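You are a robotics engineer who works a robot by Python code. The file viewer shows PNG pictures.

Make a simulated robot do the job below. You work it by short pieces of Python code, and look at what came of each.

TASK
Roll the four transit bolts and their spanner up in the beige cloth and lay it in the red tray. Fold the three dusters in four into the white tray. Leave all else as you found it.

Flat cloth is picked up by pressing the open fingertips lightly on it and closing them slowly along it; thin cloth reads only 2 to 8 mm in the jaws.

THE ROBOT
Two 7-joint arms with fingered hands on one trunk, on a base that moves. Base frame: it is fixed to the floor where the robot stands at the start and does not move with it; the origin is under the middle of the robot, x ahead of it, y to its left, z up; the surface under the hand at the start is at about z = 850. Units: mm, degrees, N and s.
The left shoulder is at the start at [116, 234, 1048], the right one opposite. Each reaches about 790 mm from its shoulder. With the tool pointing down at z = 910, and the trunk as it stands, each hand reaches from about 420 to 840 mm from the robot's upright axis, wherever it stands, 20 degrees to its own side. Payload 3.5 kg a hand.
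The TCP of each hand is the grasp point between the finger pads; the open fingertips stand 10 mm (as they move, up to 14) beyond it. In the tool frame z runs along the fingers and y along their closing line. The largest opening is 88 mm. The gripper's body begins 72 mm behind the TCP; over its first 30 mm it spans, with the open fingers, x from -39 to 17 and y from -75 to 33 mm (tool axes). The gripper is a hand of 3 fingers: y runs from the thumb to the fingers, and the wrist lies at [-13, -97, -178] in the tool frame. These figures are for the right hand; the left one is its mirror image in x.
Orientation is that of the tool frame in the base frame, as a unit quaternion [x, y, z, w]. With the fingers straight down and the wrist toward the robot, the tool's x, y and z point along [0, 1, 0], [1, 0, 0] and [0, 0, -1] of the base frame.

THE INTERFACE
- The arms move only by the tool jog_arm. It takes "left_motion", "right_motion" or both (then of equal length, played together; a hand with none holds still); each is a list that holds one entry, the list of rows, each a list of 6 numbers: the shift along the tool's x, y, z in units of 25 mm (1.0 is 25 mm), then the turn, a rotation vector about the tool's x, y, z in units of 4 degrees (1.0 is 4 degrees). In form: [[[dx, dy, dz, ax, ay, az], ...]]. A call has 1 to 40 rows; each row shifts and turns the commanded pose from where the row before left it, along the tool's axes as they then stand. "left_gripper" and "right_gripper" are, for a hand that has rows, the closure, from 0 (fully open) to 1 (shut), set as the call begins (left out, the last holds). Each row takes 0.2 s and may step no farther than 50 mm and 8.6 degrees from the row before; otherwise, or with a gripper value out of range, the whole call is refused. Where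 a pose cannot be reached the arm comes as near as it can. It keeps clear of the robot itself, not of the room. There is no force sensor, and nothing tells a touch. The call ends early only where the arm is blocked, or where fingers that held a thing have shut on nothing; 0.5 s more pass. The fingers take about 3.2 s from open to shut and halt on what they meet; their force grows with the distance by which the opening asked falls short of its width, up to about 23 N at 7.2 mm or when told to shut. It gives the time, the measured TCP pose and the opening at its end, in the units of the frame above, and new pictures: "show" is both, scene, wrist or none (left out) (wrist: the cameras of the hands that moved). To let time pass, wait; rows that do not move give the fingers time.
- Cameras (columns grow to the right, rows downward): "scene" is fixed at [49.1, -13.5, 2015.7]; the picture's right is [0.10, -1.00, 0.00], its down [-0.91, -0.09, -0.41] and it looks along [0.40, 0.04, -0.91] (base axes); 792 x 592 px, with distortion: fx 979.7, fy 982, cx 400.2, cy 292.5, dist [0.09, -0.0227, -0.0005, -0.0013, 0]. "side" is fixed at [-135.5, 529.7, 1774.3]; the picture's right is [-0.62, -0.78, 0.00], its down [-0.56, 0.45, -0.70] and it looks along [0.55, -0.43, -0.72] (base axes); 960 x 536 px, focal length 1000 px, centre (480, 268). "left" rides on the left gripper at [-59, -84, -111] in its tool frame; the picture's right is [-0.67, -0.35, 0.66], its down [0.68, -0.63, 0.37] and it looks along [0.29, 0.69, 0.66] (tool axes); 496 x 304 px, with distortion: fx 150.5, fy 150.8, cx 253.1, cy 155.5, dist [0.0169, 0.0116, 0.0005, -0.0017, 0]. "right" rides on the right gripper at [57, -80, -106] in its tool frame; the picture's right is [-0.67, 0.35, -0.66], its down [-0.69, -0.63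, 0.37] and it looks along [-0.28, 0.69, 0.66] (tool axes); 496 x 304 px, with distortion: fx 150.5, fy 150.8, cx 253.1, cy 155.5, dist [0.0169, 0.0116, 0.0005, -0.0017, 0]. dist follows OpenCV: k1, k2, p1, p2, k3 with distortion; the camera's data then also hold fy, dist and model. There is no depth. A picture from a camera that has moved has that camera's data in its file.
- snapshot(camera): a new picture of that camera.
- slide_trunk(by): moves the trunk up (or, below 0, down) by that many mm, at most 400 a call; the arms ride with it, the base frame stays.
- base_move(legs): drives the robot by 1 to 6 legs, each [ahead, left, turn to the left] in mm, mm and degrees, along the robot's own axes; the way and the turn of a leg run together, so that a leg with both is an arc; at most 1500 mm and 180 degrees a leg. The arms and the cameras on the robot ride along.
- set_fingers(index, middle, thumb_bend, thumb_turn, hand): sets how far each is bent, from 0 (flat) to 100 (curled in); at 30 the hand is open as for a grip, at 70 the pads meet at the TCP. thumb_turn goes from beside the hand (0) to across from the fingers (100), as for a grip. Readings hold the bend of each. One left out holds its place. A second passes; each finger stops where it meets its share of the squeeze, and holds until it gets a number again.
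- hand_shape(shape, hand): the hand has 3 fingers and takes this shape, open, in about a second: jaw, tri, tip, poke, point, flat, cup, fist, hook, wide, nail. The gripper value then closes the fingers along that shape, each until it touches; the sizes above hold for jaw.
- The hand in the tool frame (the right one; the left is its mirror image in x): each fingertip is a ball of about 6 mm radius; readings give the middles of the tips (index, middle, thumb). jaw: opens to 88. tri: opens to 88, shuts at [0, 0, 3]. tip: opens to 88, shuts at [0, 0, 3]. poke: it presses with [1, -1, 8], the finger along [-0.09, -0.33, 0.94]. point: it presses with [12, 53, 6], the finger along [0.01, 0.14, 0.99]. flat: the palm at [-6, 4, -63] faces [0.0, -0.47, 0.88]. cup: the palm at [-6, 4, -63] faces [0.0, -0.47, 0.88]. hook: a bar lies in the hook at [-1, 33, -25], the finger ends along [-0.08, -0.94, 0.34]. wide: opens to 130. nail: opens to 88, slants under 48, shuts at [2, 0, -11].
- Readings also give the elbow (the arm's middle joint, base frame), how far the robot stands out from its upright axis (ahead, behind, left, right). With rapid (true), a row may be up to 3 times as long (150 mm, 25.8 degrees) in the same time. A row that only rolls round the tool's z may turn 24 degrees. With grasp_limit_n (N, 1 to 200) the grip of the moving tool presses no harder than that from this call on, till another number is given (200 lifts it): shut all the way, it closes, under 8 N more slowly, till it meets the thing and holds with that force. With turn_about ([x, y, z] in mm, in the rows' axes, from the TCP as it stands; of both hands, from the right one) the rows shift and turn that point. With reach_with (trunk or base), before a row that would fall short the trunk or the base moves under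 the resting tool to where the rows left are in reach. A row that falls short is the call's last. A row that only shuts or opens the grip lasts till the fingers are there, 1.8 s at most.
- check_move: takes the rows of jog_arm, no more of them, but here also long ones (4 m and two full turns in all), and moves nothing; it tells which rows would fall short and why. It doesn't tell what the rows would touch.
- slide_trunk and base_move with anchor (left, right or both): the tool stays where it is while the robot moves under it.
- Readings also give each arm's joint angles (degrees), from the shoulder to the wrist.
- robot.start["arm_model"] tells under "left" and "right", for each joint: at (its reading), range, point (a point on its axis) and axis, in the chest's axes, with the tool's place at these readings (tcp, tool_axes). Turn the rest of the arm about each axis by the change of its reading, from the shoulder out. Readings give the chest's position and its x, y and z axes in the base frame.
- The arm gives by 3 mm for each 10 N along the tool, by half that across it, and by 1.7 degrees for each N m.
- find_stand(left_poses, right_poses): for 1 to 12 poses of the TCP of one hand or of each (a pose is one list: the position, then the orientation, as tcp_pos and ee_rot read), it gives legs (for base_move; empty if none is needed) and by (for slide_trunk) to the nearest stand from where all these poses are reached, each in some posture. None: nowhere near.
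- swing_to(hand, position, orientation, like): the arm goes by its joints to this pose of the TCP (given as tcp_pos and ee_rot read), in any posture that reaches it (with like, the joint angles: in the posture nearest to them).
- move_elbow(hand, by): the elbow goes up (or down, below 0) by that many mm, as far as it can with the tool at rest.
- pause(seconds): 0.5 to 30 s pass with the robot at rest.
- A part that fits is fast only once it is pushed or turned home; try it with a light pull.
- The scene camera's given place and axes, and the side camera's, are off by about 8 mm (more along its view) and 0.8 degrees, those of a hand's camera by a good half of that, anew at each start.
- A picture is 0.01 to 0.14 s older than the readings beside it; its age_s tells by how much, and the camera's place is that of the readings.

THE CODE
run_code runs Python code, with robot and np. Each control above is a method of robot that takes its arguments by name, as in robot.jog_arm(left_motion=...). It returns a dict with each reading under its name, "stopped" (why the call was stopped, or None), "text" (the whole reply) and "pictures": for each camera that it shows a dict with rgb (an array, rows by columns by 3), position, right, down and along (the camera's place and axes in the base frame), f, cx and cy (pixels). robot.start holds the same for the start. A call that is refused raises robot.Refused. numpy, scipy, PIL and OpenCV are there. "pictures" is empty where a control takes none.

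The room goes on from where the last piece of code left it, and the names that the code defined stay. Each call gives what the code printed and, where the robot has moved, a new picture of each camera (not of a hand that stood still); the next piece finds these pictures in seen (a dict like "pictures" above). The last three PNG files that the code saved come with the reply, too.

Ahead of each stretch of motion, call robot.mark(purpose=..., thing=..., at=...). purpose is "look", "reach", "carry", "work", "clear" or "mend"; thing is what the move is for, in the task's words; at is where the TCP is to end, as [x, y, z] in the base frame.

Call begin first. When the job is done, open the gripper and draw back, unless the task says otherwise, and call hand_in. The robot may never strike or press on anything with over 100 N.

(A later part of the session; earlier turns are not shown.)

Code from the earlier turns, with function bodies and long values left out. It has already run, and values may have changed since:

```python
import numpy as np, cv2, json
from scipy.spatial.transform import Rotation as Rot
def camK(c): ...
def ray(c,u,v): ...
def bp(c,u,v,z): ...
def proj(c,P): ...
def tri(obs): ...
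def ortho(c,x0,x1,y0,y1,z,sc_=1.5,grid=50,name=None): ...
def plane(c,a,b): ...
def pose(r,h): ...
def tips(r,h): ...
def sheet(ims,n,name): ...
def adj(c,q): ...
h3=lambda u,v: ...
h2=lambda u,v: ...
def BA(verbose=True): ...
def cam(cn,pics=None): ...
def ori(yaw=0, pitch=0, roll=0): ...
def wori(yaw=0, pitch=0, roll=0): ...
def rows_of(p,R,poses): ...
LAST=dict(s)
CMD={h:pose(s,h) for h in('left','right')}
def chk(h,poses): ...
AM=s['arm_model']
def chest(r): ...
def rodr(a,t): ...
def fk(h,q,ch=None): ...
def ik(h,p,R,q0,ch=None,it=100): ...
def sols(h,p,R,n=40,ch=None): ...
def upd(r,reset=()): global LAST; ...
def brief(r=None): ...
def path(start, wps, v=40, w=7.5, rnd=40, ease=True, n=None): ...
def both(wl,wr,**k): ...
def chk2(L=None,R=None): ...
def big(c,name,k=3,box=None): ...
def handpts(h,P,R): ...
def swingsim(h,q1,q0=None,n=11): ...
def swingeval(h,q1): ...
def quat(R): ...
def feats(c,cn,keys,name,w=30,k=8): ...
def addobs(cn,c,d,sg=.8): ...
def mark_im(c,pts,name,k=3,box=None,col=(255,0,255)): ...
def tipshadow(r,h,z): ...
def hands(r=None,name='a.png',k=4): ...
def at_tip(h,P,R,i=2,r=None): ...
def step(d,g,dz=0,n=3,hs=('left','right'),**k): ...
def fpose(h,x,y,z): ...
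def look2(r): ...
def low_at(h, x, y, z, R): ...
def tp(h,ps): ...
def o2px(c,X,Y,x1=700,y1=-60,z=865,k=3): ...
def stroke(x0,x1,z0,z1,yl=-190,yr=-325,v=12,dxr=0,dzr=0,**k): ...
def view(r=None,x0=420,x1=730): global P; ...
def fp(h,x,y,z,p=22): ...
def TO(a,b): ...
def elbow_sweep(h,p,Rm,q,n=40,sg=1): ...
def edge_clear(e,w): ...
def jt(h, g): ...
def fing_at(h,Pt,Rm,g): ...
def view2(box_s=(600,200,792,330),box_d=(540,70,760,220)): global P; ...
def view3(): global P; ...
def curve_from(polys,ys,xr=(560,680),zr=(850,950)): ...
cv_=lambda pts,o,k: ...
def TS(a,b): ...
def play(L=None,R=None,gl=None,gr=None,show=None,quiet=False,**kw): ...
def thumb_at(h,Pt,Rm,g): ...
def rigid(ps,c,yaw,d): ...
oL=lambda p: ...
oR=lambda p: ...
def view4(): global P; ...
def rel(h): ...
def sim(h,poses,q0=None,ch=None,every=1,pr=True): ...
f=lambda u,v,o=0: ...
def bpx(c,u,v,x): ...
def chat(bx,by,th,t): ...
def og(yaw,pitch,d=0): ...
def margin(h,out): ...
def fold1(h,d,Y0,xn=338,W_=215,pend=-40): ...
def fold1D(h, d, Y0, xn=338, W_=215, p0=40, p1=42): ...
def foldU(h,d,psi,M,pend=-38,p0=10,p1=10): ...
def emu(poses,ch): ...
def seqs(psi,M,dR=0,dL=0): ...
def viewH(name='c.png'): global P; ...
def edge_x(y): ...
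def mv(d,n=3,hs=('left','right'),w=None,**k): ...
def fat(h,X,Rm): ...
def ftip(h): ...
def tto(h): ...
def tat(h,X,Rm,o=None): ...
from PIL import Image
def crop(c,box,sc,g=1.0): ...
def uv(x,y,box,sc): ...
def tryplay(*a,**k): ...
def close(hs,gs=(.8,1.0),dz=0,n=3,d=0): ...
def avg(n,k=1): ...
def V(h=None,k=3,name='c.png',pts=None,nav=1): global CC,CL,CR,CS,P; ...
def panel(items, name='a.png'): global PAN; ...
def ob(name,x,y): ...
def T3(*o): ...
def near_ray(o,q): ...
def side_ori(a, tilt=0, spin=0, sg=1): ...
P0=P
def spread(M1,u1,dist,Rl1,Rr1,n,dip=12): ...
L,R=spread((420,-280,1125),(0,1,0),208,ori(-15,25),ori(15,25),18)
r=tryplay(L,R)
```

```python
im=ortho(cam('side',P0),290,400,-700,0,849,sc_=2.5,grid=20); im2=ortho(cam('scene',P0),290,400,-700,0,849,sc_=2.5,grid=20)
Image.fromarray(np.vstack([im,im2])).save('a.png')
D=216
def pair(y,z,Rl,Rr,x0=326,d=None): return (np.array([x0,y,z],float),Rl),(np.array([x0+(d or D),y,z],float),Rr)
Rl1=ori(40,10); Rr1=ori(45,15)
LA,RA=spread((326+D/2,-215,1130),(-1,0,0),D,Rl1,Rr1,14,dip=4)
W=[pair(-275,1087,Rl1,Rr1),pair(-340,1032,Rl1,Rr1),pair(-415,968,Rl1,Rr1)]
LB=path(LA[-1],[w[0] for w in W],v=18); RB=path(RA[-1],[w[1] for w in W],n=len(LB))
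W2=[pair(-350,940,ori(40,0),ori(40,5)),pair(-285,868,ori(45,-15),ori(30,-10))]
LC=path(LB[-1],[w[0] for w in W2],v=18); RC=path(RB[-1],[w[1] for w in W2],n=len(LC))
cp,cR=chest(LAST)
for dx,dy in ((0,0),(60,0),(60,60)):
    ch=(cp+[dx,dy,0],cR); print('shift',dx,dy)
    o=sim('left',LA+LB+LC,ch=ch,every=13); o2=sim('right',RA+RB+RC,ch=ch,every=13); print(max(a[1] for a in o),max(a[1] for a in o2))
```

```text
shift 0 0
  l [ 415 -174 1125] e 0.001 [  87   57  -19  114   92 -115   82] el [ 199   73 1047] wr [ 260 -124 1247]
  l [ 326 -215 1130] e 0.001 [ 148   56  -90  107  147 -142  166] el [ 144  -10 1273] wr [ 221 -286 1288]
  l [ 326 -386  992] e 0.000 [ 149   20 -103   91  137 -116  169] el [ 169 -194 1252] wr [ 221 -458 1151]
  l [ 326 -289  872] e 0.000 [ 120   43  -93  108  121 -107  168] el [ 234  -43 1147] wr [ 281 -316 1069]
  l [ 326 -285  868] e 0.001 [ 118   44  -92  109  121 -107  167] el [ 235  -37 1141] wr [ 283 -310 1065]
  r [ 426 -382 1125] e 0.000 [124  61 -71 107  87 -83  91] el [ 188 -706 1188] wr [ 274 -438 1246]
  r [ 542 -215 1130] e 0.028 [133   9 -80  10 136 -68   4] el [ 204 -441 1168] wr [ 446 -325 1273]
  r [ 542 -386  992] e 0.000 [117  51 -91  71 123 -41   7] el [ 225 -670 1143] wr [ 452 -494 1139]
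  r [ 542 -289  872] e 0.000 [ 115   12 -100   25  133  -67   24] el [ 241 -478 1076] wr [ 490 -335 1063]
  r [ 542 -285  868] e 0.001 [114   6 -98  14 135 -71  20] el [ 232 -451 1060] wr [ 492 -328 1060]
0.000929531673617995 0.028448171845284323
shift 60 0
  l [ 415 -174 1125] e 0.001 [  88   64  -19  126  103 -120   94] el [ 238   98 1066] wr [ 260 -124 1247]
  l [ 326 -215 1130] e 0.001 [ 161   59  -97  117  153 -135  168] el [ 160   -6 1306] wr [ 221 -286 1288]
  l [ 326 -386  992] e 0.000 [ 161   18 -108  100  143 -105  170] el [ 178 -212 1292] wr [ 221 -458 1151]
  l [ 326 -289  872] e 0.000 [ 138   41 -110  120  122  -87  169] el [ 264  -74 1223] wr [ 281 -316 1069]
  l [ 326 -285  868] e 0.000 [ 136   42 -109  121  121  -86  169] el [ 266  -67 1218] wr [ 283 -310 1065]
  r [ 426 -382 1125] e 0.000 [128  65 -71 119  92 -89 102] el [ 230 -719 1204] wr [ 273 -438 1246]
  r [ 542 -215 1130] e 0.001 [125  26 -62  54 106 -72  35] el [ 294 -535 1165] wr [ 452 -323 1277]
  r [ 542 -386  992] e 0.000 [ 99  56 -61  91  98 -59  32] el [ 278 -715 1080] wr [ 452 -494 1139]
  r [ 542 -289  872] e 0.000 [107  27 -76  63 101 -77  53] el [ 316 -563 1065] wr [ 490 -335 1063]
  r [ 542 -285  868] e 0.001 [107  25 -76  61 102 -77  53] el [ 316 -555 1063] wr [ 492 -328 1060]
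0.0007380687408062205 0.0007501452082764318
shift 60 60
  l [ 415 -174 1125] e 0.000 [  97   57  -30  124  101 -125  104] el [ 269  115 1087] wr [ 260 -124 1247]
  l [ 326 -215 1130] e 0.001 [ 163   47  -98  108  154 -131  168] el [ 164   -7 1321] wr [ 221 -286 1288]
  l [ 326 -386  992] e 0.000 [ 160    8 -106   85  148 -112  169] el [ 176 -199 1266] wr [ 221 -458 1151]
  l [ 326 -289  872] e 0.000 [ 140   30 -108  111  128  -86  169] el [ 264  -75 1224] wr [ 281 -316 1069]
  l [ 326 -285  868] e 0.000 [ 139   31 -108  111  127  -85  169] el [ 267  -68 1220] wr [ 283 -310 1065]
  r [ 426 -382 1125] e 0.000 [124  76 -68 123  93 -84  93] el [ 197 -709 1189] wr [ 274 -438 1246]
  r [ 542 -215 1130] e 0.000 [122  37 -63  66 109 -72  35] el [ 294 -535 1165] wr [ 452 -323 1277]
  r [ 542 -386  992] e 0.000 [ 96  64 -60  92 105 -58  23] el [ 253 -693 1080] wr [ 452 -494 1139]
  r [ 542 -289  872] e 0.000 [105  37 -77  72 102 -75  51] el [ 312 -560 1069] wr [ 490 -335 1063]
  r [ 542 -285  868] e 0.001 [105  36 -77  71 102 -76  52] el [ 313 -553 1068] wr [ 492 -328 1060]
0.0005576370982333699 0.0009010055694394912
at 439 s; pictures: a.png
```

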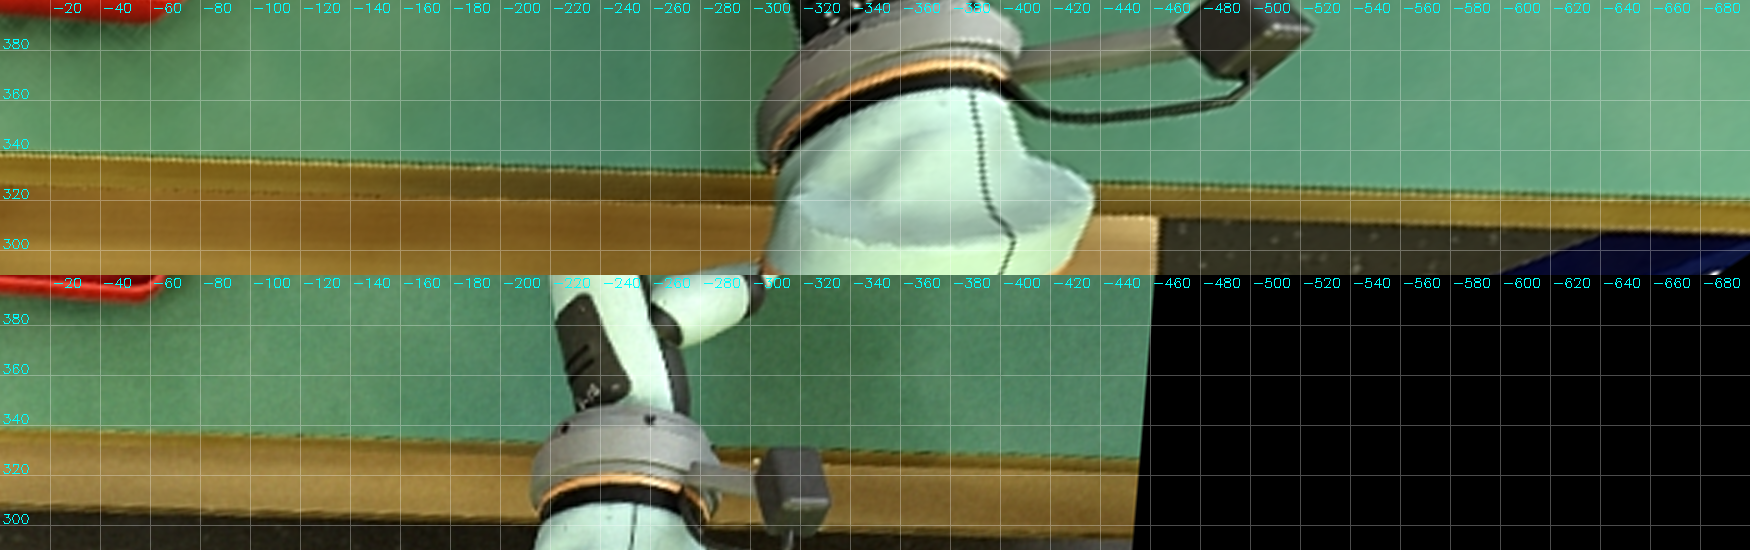

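```python
print(LAST['stands out'])
def chest_for(x,y,th,dz=0):
    cp,cR=chest(LAST); bx,by,b=LAST['robot x, y, heading']; Rz=Rot.from_euler('z',th-b,degrees=True).as_matrix()
    return (Rz@(cp-[bx,by,0])+[x,y,dz],Rz@cR)
def margin(h,poses,ch,q0=None):
    o=sim(h,poses,q0=q0,ch=ch,pr=False); lo,hi=np.array(AM[h]['range']).T
    m=min(np.minimum(a[0]-lo,hi-a[0]).min() for a in o); return round(m),round(max(a[1] for a in o),3)
yc=-345
F2=[((312,yc,845),ori(0,65)),((295,yc,930),ori(0,50)),((305,yc,990),ori(0,20)),((370,yc,950),ori(0,-5)),((420,yc,875),ori(0,-25))]
F2=path(F2[0],F2[1:],v=40)
Ls=(LA+LB+LC)[::2]; Rs_=(RA+RB+RC)[::2]
for th in (20,35,50):
  for x in (-160,-110):
    for y in (-420,-500,-580):
        ch=chest_for(x,y,th)
        qn=[90,60,-40,110,90,-80,80]
        print(th,x,y,'L',margin('left',Ls[6:],ch,[100,50,-40,100,100,-100,100]),'R',margin('right',Rs_[6:],ch,[110,50,-60,80,100,-70,50]),'F2R',margin('right',F2,ch,[60,70,-30,130,60,-30,60]),'F2L',margin('left',F2,ch,[60,70,-30,130,60,-30,60]))
```

```text
[610.0, 250.0, 480.0, 430.0]
20 -160 -420 L (8, np.float64(0.001)) R (49, np.float64(0.001)) F2R (0, np.float64(0.167)) F2L (1, np.float64(0.001))
20 -160 -500 L (7, np.float64(0.001)) R (9, np.float64(0.004)) F2R (0, np.float64(0.113)) F2L (2, np.float64(0.001))
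20 -160 -580 L (10, np.float64(0.001)) R (0, np.float64(0.387)) F2R (0, np.float64(0.001)) F2L (3, np.float64(0.001))
20 -110 -420 L (4, np.float64(0.001)) R (36, np.float64(0.001)) F2R (0, np.float64(0.429)) F2L (0, np.float64(0.149))
20 -110 -500 L (3, np.float64(0.001)) R (42, np.float64(0.001)) F2R (0, np.float64(0.386)) F2L (0, np.float64(0.209))
20 -110 -580 L (4, np.float64(0.001)) R (0, np.float64(0.555)) F2R (0, np.float64(0.271)) F2L (0, np.float64(0.219))
35 -160 -420 L (12, np.float64(0.001)) R (36, np.float64(0.001)) F2R (0, np.float64(0.156)) F2L (0, np.float64(0.177))
35 -160 -500 L (23, np.float64(0.001)) R (40, np.float64(0.001)) F2R (0, np.float64(0.032)) F2L (4, np.float64(0.085))
35 -160 -580 L (26, np.float64(0.0)) R (30, np.float64(0.001)) F2R (1, np.float64(0.0)) F2L (6, np.float64(0.061))
35 -110 -420 L (13, np.float64(0.001)) R (24, np.float64(0.001)) F2R (0, np.float64(0.252)) F2L (1, np.float64(0.001))
35 -110 -500 L (12, np.float64(0.001)) R (28, np.float64(0.001)) F2R (0, np.float64(0.29)) F2L (2, np.float64(0.001))
35 -110 -580 L (15, np.float64(0.001)) R (35, np.float64(0.001)) F2R (0, np.float64(0.235)) F2L (7, np.float64(0.001))
50 -160 -420 L (0, np.float64(0.106)) R (14, np.float64(0.001)) F2R (0, np.float64(0.516)) F2L (0, np.float64(0.522))
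50 -160 -500 L (8, np.float64(0.001)) R (25, np.float64(0.001)) F2R (0, np.float64(0.087)) F2L (0, np.float64(0.411))
50 -160 -580 L (19, np.float64(0.001)) R (35, np.float64(0.001)) F2R (5, np.float64(0.001)) F2L (0, np.float64(0.334))
50 -110 -420 L (4, np.float64(0.001)) R (7, np.float64(0.001)) F2R (0, np.float64(0.492)) F2L (0, np.float64(0.33))
50 -110 -500 L (16, np.float64(0.001)) R (19, np.float64(0.001)) F2R (0, np.float64(0.086)) F2L (0, np.float64(0.137))
50 -110 -580 L (27, np.float64(0.001)) R (23, np.float64(0.001)) F2R (0, np.float64(0.05)) F2L (0, np.float64(0.173))
at 439 s; pictures: none, as the robot has not moved
```

```python
brief()
def leg_to(x,y,th):
    # one arc leg that ends at (x,y,th)
    bx,by,b=LAST['robot x, y, heading']; d=Rot.from_euler('z',-b,degrees=True).apply([x-bx,y-by,0])[:2]; a=np.radians(th-b)
    if abs(a)>1e-3:
        Vm=np.array([[np.sin(a),-(1-np.cos(a))],[1-np.cos(a),np.sin(a)]])/a; d=np.linalg.solve(Vm,d)
    return [float(d[0]),float(d[1]),float(th-b)]
if abs(LAST['robot x, y, heading'][2])<5:
    lg=leg_to(-160,-555,35); print(lg)
    robot.mark(purpose='work',thing='turn the yellow duster for the first fold',at=[318,-215,1130])
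    r=robot.base_move(legs=[lg],anchor='both'); upd(r,reset=('left','right')); brief(); print(r['left_fingertips'],r['right_fingertips'])
V(None,name='c.png')
```

```text
t 437.6 stopped None base [-162.6, -338.9, 0.2] chest [-105.5, -336.1, 1043.0]
  left [ 420.  -176.5 1124.7] err [ 0.  -0.5 -0.3] 0.1 w 0.0 q [87, 57, -18, 114, 92, -114, 79] el [200.0, 71.0, 1045.0]
  right [ 420.1 -383.7 1124.6] err [ 0.1  0.3 -0.4] 0.3 w 0.0 q [126, 62, -72, 110, 88, -86, 95] el [183.0, -709.0, 1193.0]
[-63.840616334554575, -209.98346883671553, 34.8]
t 444.2 stopped None base [-161.1, -551.5, 34.7] chest [-114.5, -521.7, 1043.6]
  left [ 421.3 -180.6 1125. ] err [0. 0. 0.] 0.0 w 0.0 q [102, 25, -19, 64, 86, -87, 21] el [47.0, -120.0, 1060.0]
  right [ 420.1 -388.5 1125.1] err [0. 0. 0.] 0.0 w 0.0 q [134, 73, -83, 116, 100, -114, 126] el [319.0, -723.0, 1215.0]
[[-4.8, -0.6, 3.1], [9.8, -1.1, 3.1], [1.5, -5.0, 2.1]] [[6.2, 5.8, 3.9], [-12.0, 0.0, 2.4], [0.1, 1.2, 0.1]]
at 445 s; pictures: scene, right, left, side, c.png
```

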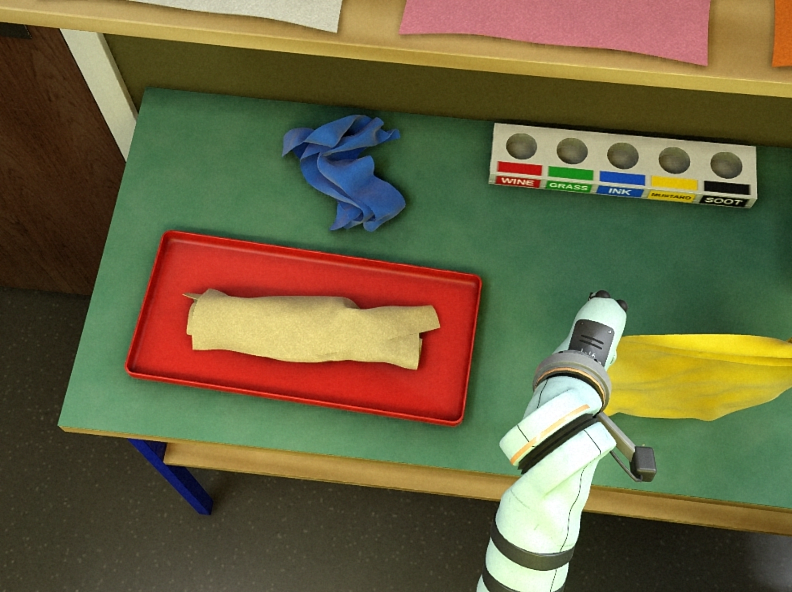

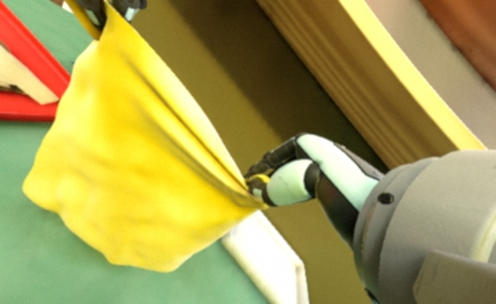

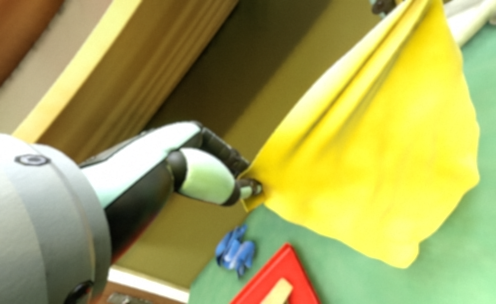

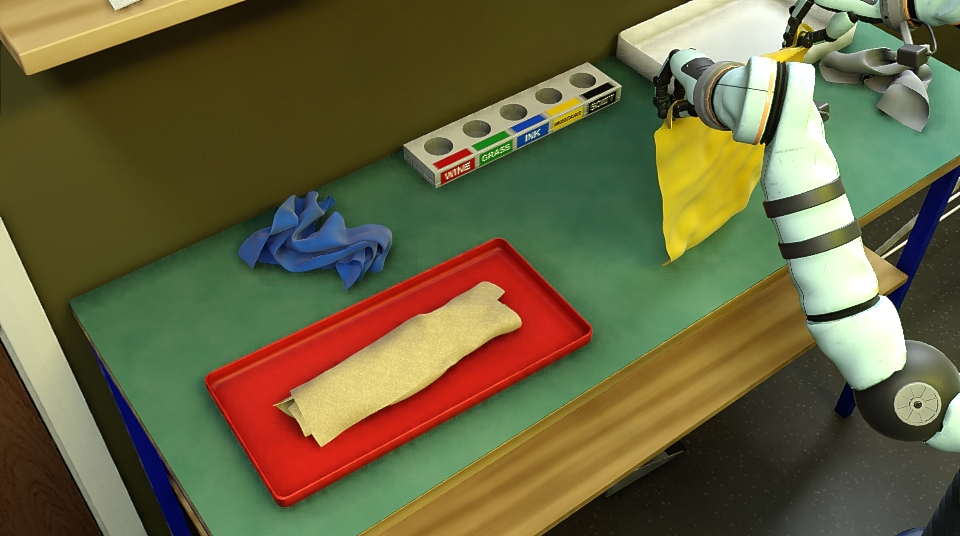

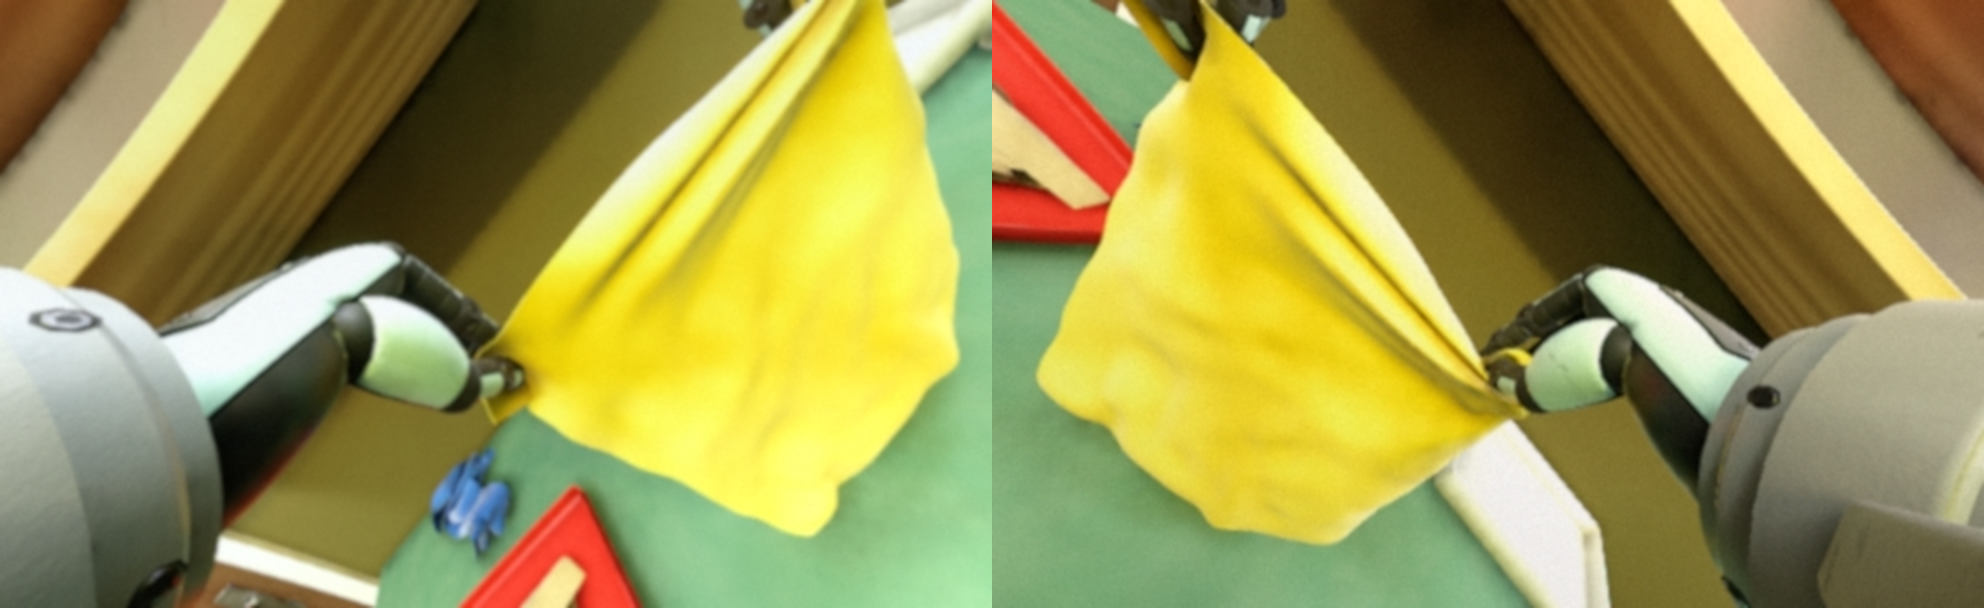

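```python
D=214; X0=317
def pair(y,z,Rl,Rr,x0=None,d=None):
    x0=X0 if x0 is None else x0
    return (np.array([x0,y,z],float),Rl),(np.array([x0+(d or D),y,z],float),Rr)
Rl1=ori(50,10); Rr1=ori(50,15)
LA,RA=spread((X0+D/2,-205,1140),(-1,0,0),D,Rl1,Rr1,16,dip=4)
W=[pair(-265,1098,Rl1,Rr1),pair(-335,1042,Rl1,Rr1),pair(-412,975,Rl1,Rr1)]
LB=path(LA[-1],[w[0] for w in W],v=18); RB=path(RA[-1],[w[1] for w in W],n=len(LB))
t=chk2(LA+LB,RA+RB); print(len(LA+LB),t[:500])
if 'every row' in t:
    robot.mark(purpose='work',thing='lay the yellow duster for the first fold',at=[X0,-412,975])
    r=tryplay(LA+LB,RA+RB); print(r['left_fingertips'],r['right_fingertips'])
    V(None,name='c.png')
    Image.fromarray(np.hstack([ortho(CC,270,620,-470,-150,852,sc_=2.6,grid=20),ortho(CS,270,620,-470,-150,852,sc_=2.6,grid=20)])).save('a.png')
```

```text
32 every row is in reach
t 452.1 stopped None base [-161.1, -551.4, 34.6] chest [-113.3, -522.2, 1041.5]
  left [ 317.  -410.7  975.3] err [0.  1.3 0.3] 0.2 w 0.0 q [132, 11, -80, 85, 117, -128, 160] el [80.0, -251.0, 1167.0]
  right [ 530.7 -411.3  975.1] err [-0.3  0.7  0.1] 0.2 w 0.0 q [93, 84, -65, 102, 89, -56, 49] el [342.0, -794.0, 1100.0]
[[-5.7, 2.3, 3.4], [8.9, -3.1, 1.7], [-1.2, -4.2, 1.6]] [[6.4, 5.4, 3.7], [-6.7, 0.9, 3.0], [1.6, 0.5, 0.2]]
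at 452 s; pictures: scene, right, left, side, c.png, a.png
```

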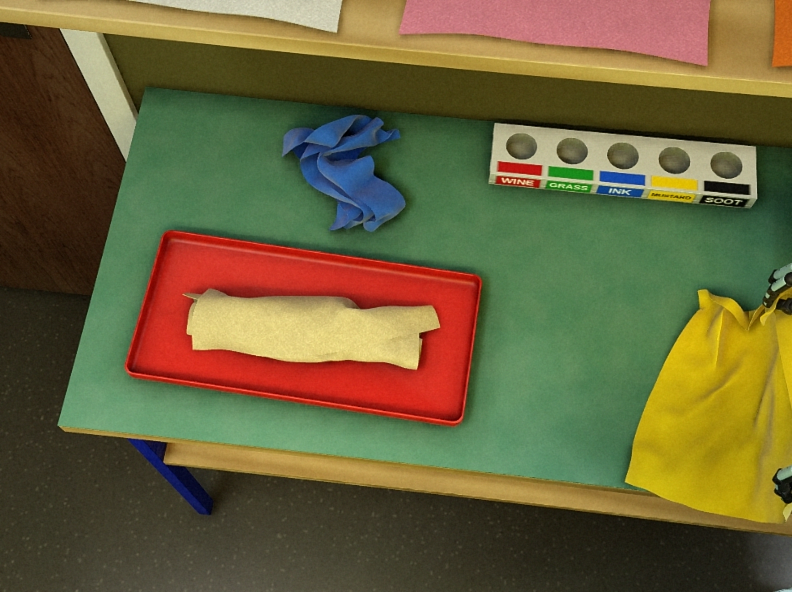

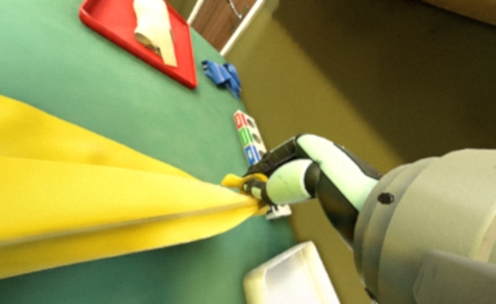

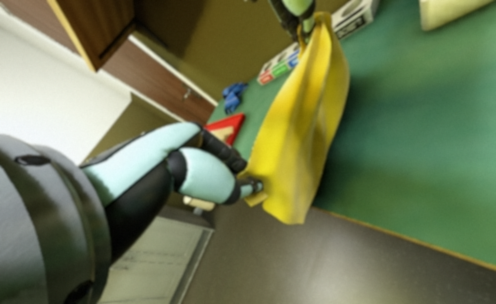

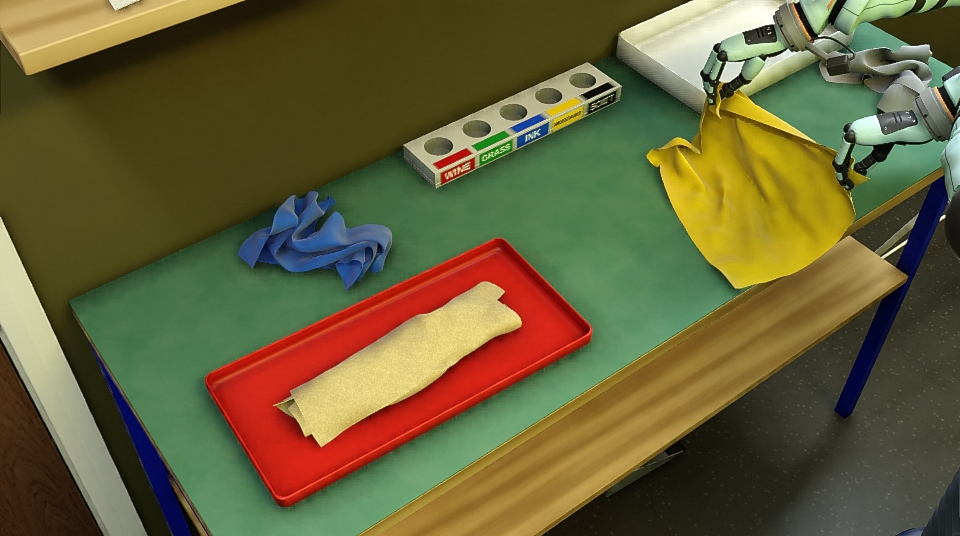

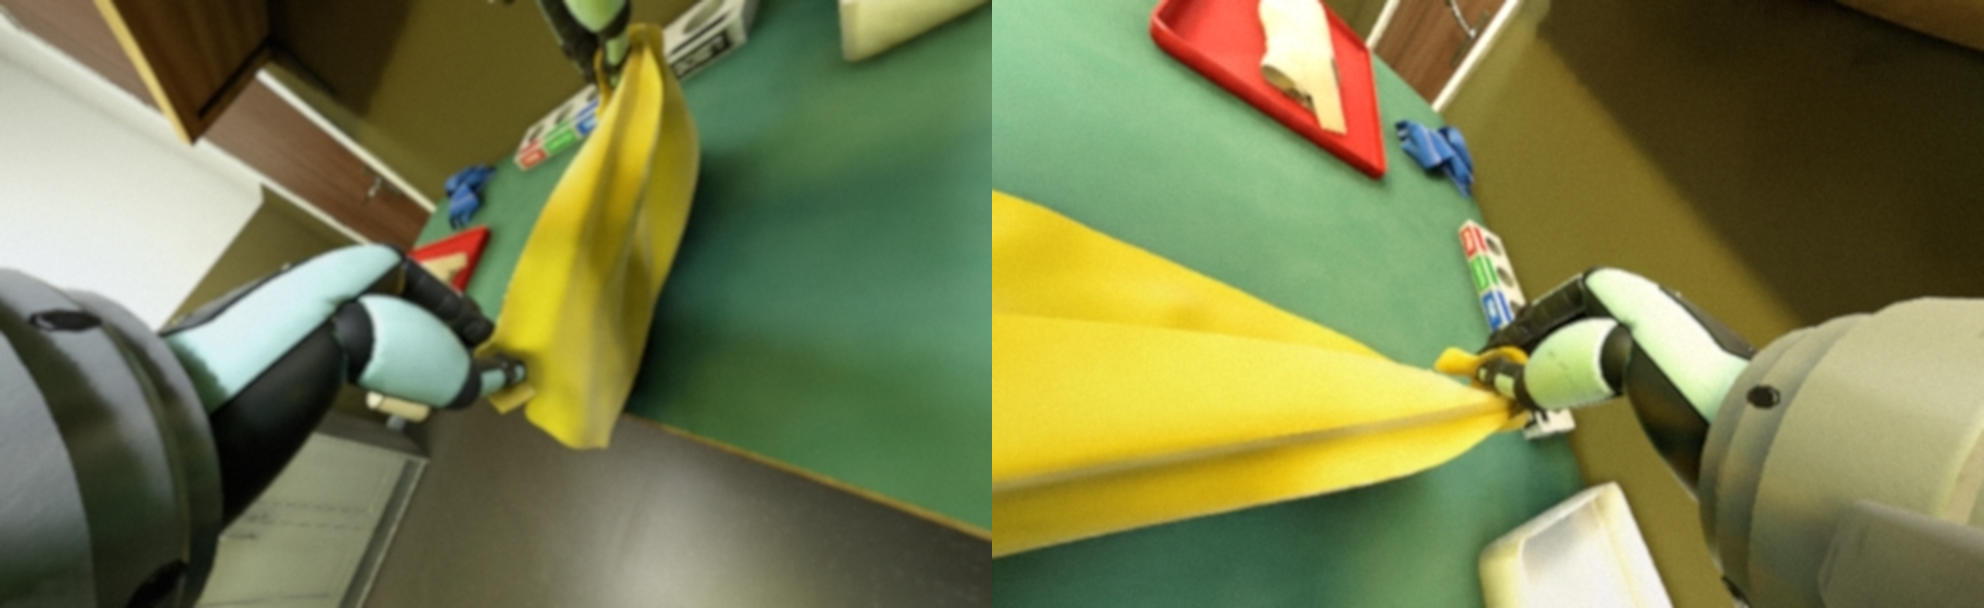

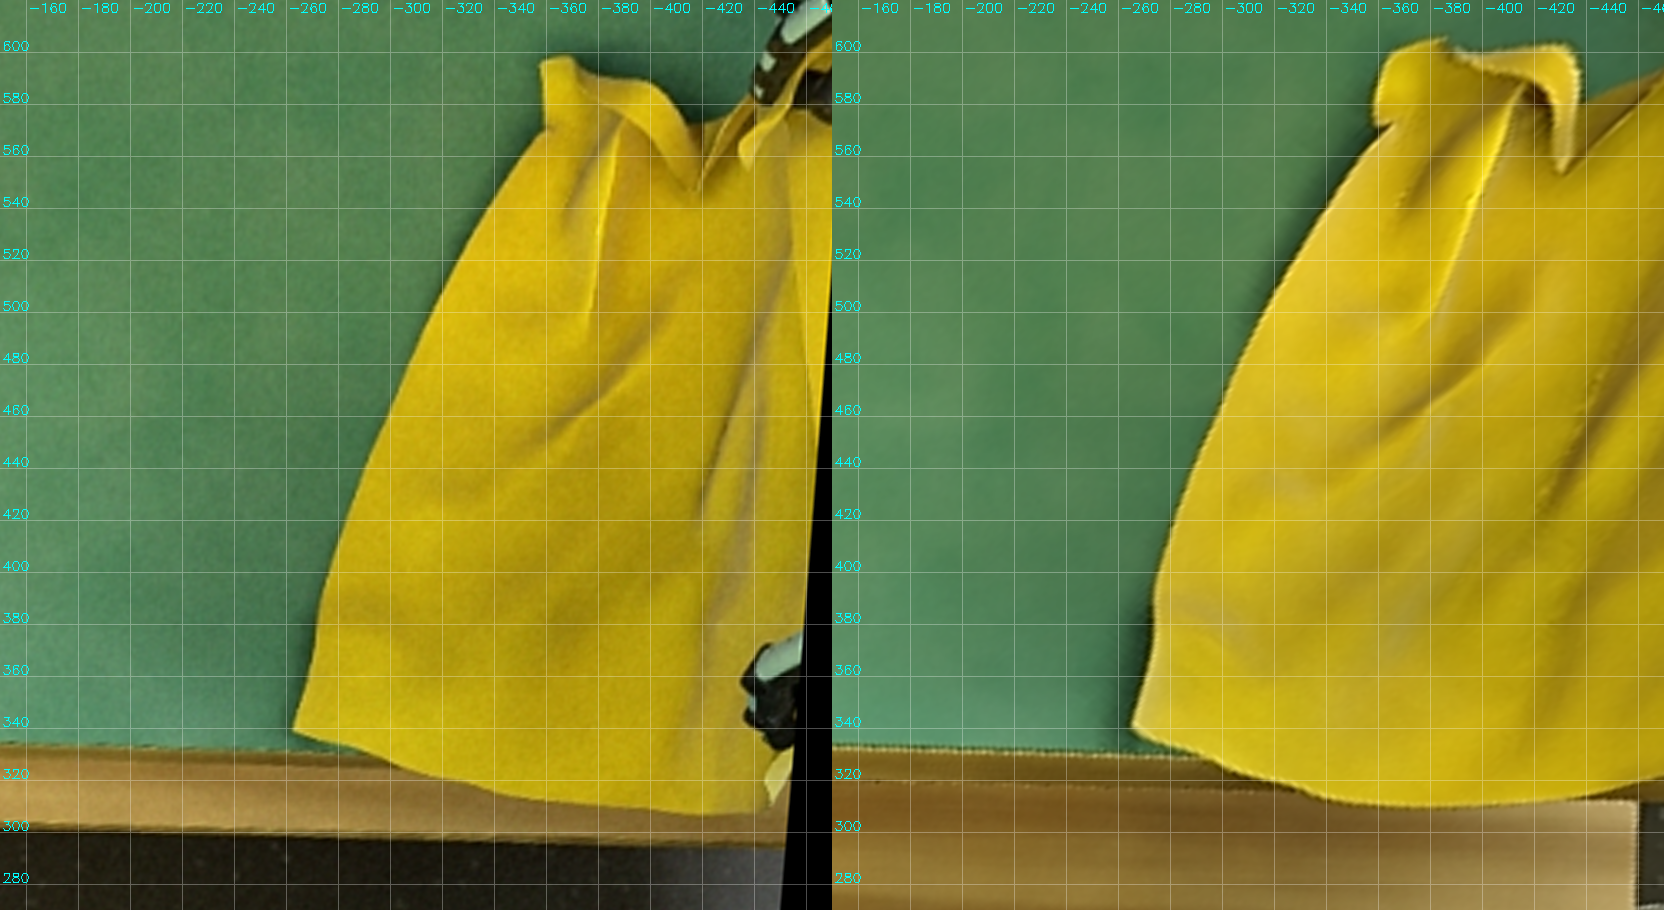

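```python
V(False,nav=2)
panel([('side',(635,60,885,300),5),('scene',(672,250,792,540),4)],'a.png')
panel([('left',(220,0,380,240),5),('right',(100,130,300,270),5)],'b.png')
```

```text
at 452 s; pictures: a.png, b.png
```

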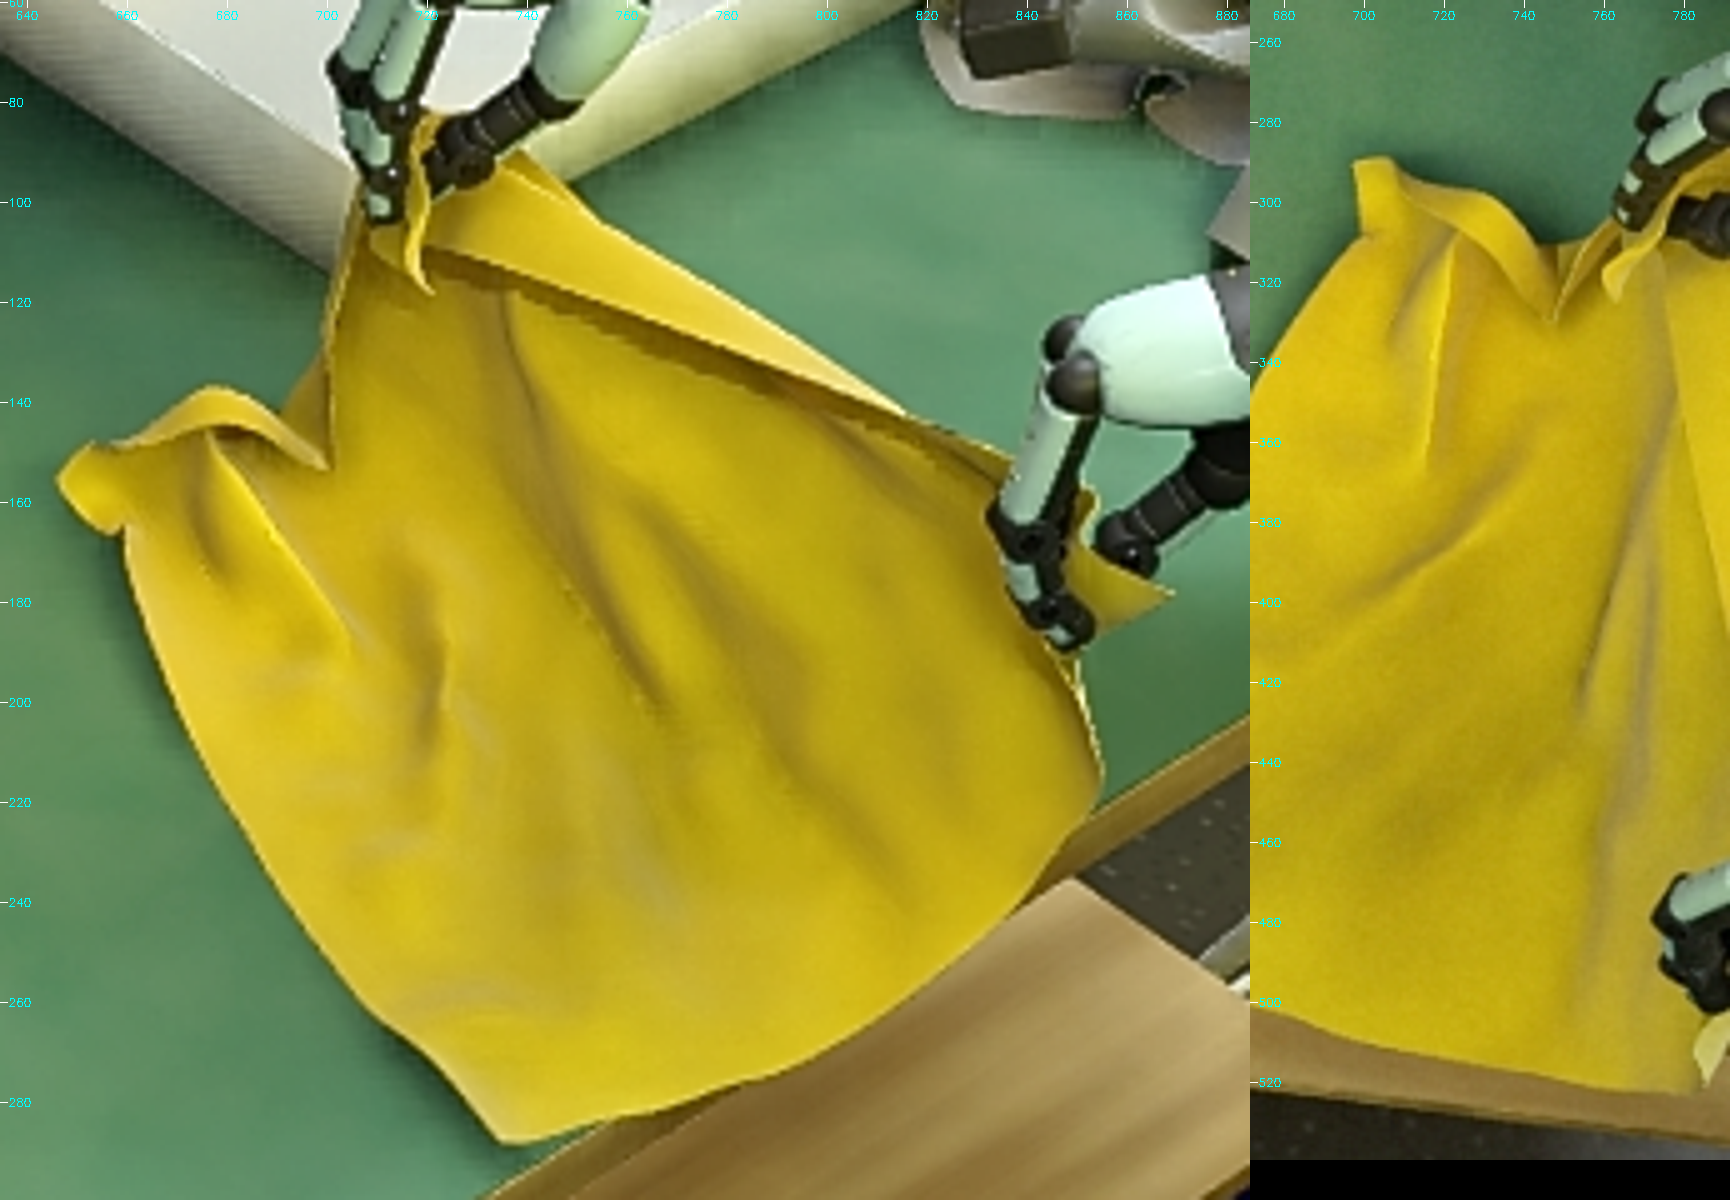

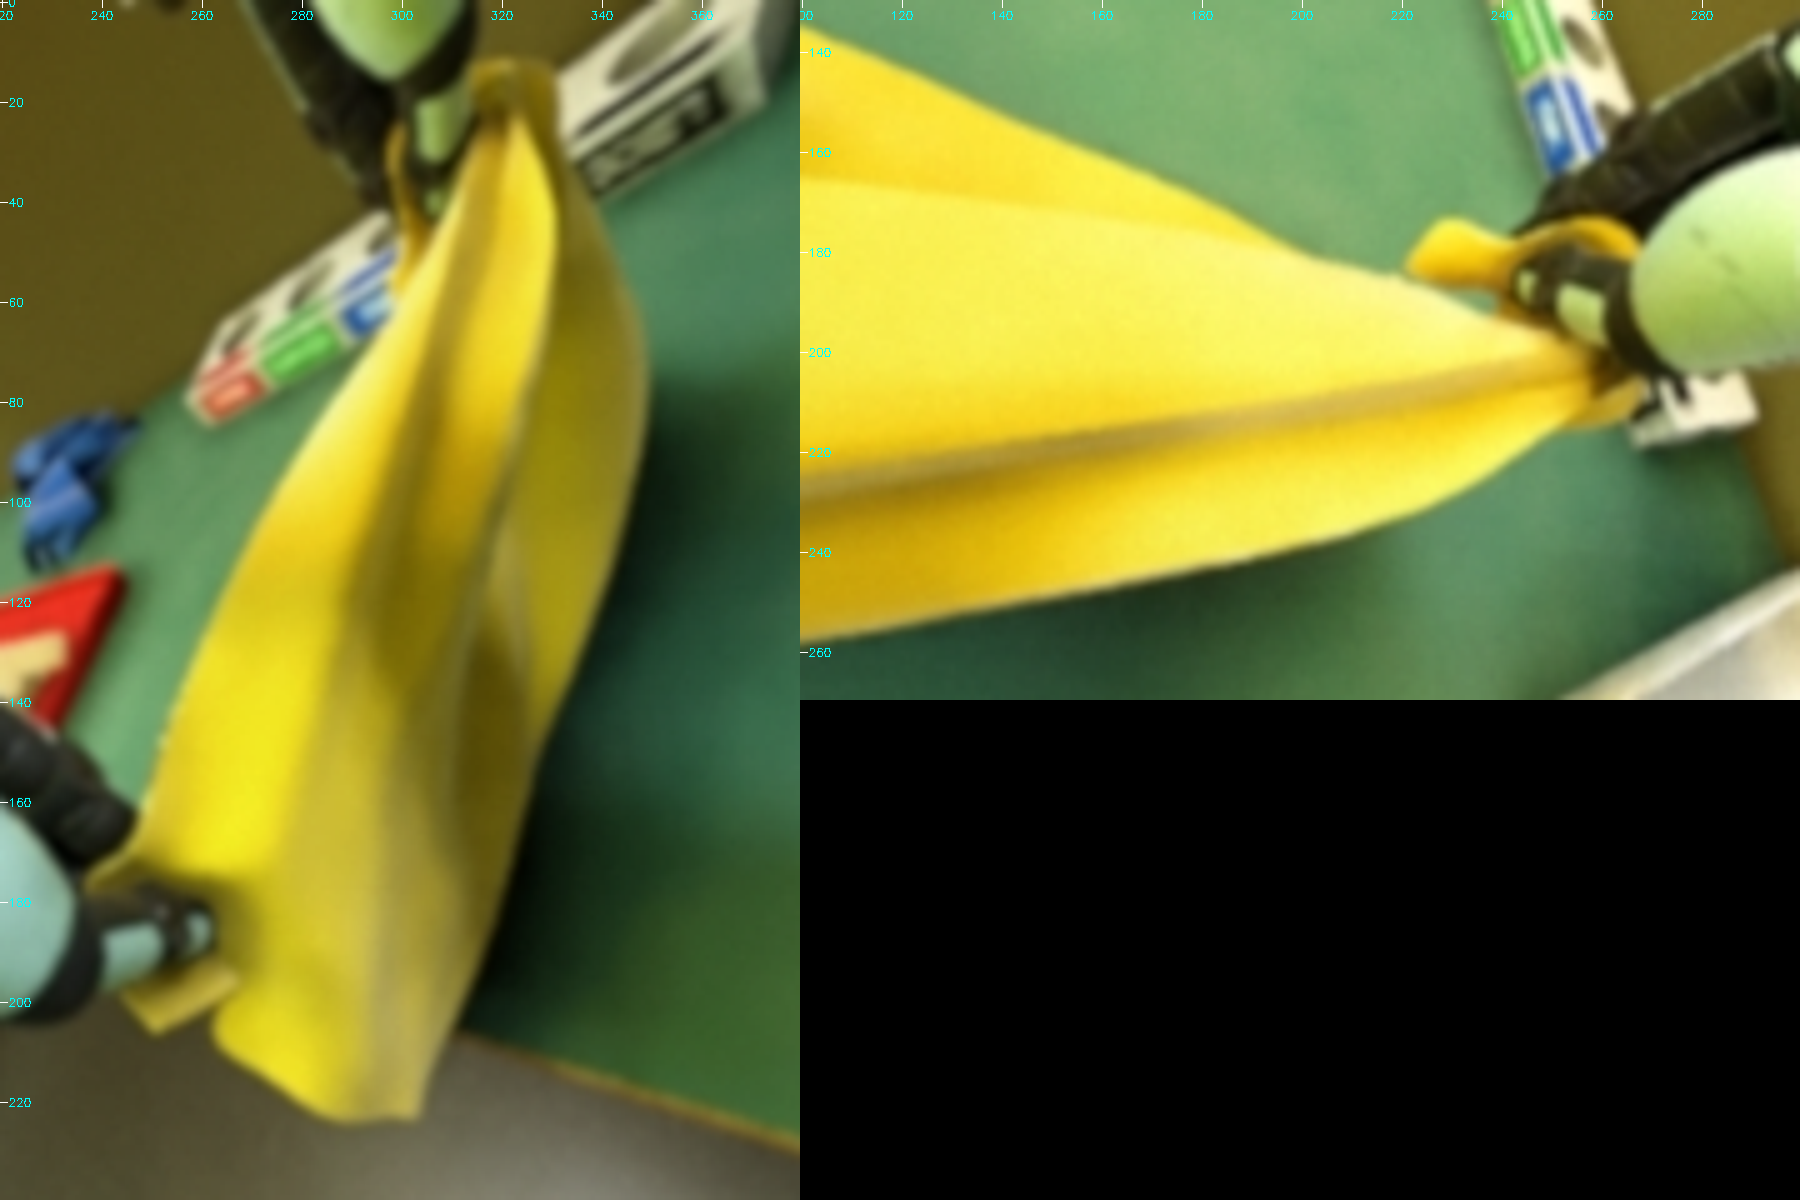

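```python
for yw,pt,rl in ((-25,10,0),(-20,10,30),(-10,10,45),(-35,10,30),(0,0,60)):
    Rr2=ori(yw,pt,rl)
    a,b=pair(-250,1150,Rl1,Rr2,d=226)
    R=path(CMD['right'],[b],v=20); L=path(CMD['left'],[a],n=len(R))
    W=[pair(-335,1075,Rl1,Rr2,d=226),pair(-440,985,Rl1,Rr2,d=226),pair(-300,870,Rl1,ori(yw,0,min(rl,20)),d=226)]
    R2=path(R[-1],[w[1] for w in W],v=30)
    o=sim('right',R+R2,pr=False); lo,hi=np.array(AM['right']['range']).T
    print((yw,pt,rl),'err',round(max(k[1] for k in o),3),'q top',o[len(R)-1][0].round(),'q end',o[-1][0].round(),'margin',round(min(np.minimum(k[0]-lo,hi-k[0]).min() for k in o)),'wrist',o[len(R)-1][2][5].round(), (-Rr2[:,0]).round(2))
```

```text
(-25, 10, 0) err 0.439 q top [ 128.   22.  -64.   24.   81. -124.  116.] q end [ 109.   10.  -12.    2.   24. -101.  106.] margin 0 wrist [ 389. -252. 1291.] [-0.4 -0.9 -0. ]
(-20, 10, 30) err 0.0 q top [ 125.   38.  -72.   50.   87. -108.  136.] q end [100.  49. -78.  76.  81. -94. 144.] margin 16 wrist [ 393. -292. 1281.] [-0.3 -0.8 -0.5]
(-10, 10, 45) err 0.001 q top [117.  51. -66.  72.  77. -91. 139.] q end [ 97.  52. -76.  78.  78. -86. 132.] margin 20 wrist [ 398. -347. 1253.] [-0.1 -0.7 -0.7]
(-35, 10, 30) err 0.022 q top [ 129.   26.  -75.   31.   87. -115.  144.] q end [ 133.   28. -146.   68.  121.  -60.  150.] margin 0 wrist [ 388. -252. 1281.] [-0.5 -0.7 -0.5]
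(0, 0, 60) err 0.001 q top [109.  60. -62.  76.  81. -60. 122.] q end [ 96.  55. -76.  79.  77. -76. 118.] margin 36 wrist [ 446. -410. 1228.] [-0.  -0.5 -0.9]
at 452 s; pictures: none, as the robot has not moved
```

```python
Rr2=ori(-12,0,58)
a,b=pair(-260,1155,Rl1,Rr2,d=224)
a0,b0=pair(-330,1075,Rl1,ori(15,8,30),d=216)
R=path(CMD['right'],[b0,b],v=22,w=7); L=path(CMD['left'],[a0,a],n=len(R))
t=chk2(L,R); print(len(R),t[:300])
if 'every row' in t:
    robot.mark(purpose='mend',thing='untwist the yellow duster',at=b[0].tolist())
    r=tryplay(L+[L[-1]]*2,R+[R[-1]]*2); print(r['left_fingertips'],r['right_fingertips'])
    V(None,name='c.png'); panel([('side',(600,0,900,330),4),('scene',(592,150,792,540),3)],'a.png')
```

```text
13 every row is in reach
t 455.4 stopped None base [-161.1, -551.4, 34.6] chest [-114.6, -521.8, 1044.6]
  left [ 316.3 -258.6 1154.9] err [-0.7  1.4 -0.1] 0.3 w 0.0 q [135, 32, -68, 78, 120, -135, 134] el [19.0, -166.0, 1223.0]
  right [ 540.4 -258.6 1155.8] err [-0.6  1.4  0.8] 0.3 w 0.0 q [113, 60, -65, 82, 76, -75, 142] el [353.0, -660.0, 1146.0]
[[-5.7, 2.3, 3.4], [8.9, -3.1, 1.7], [-1.2, -4.2, 1.6]] [[6.4, 6.4, 3.9], [-6.3, -1.1, 2.2], [2.6, 0.1, 1.5]]
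at 456 s; pictures: scene, right, left, side, c.png, a.png
```

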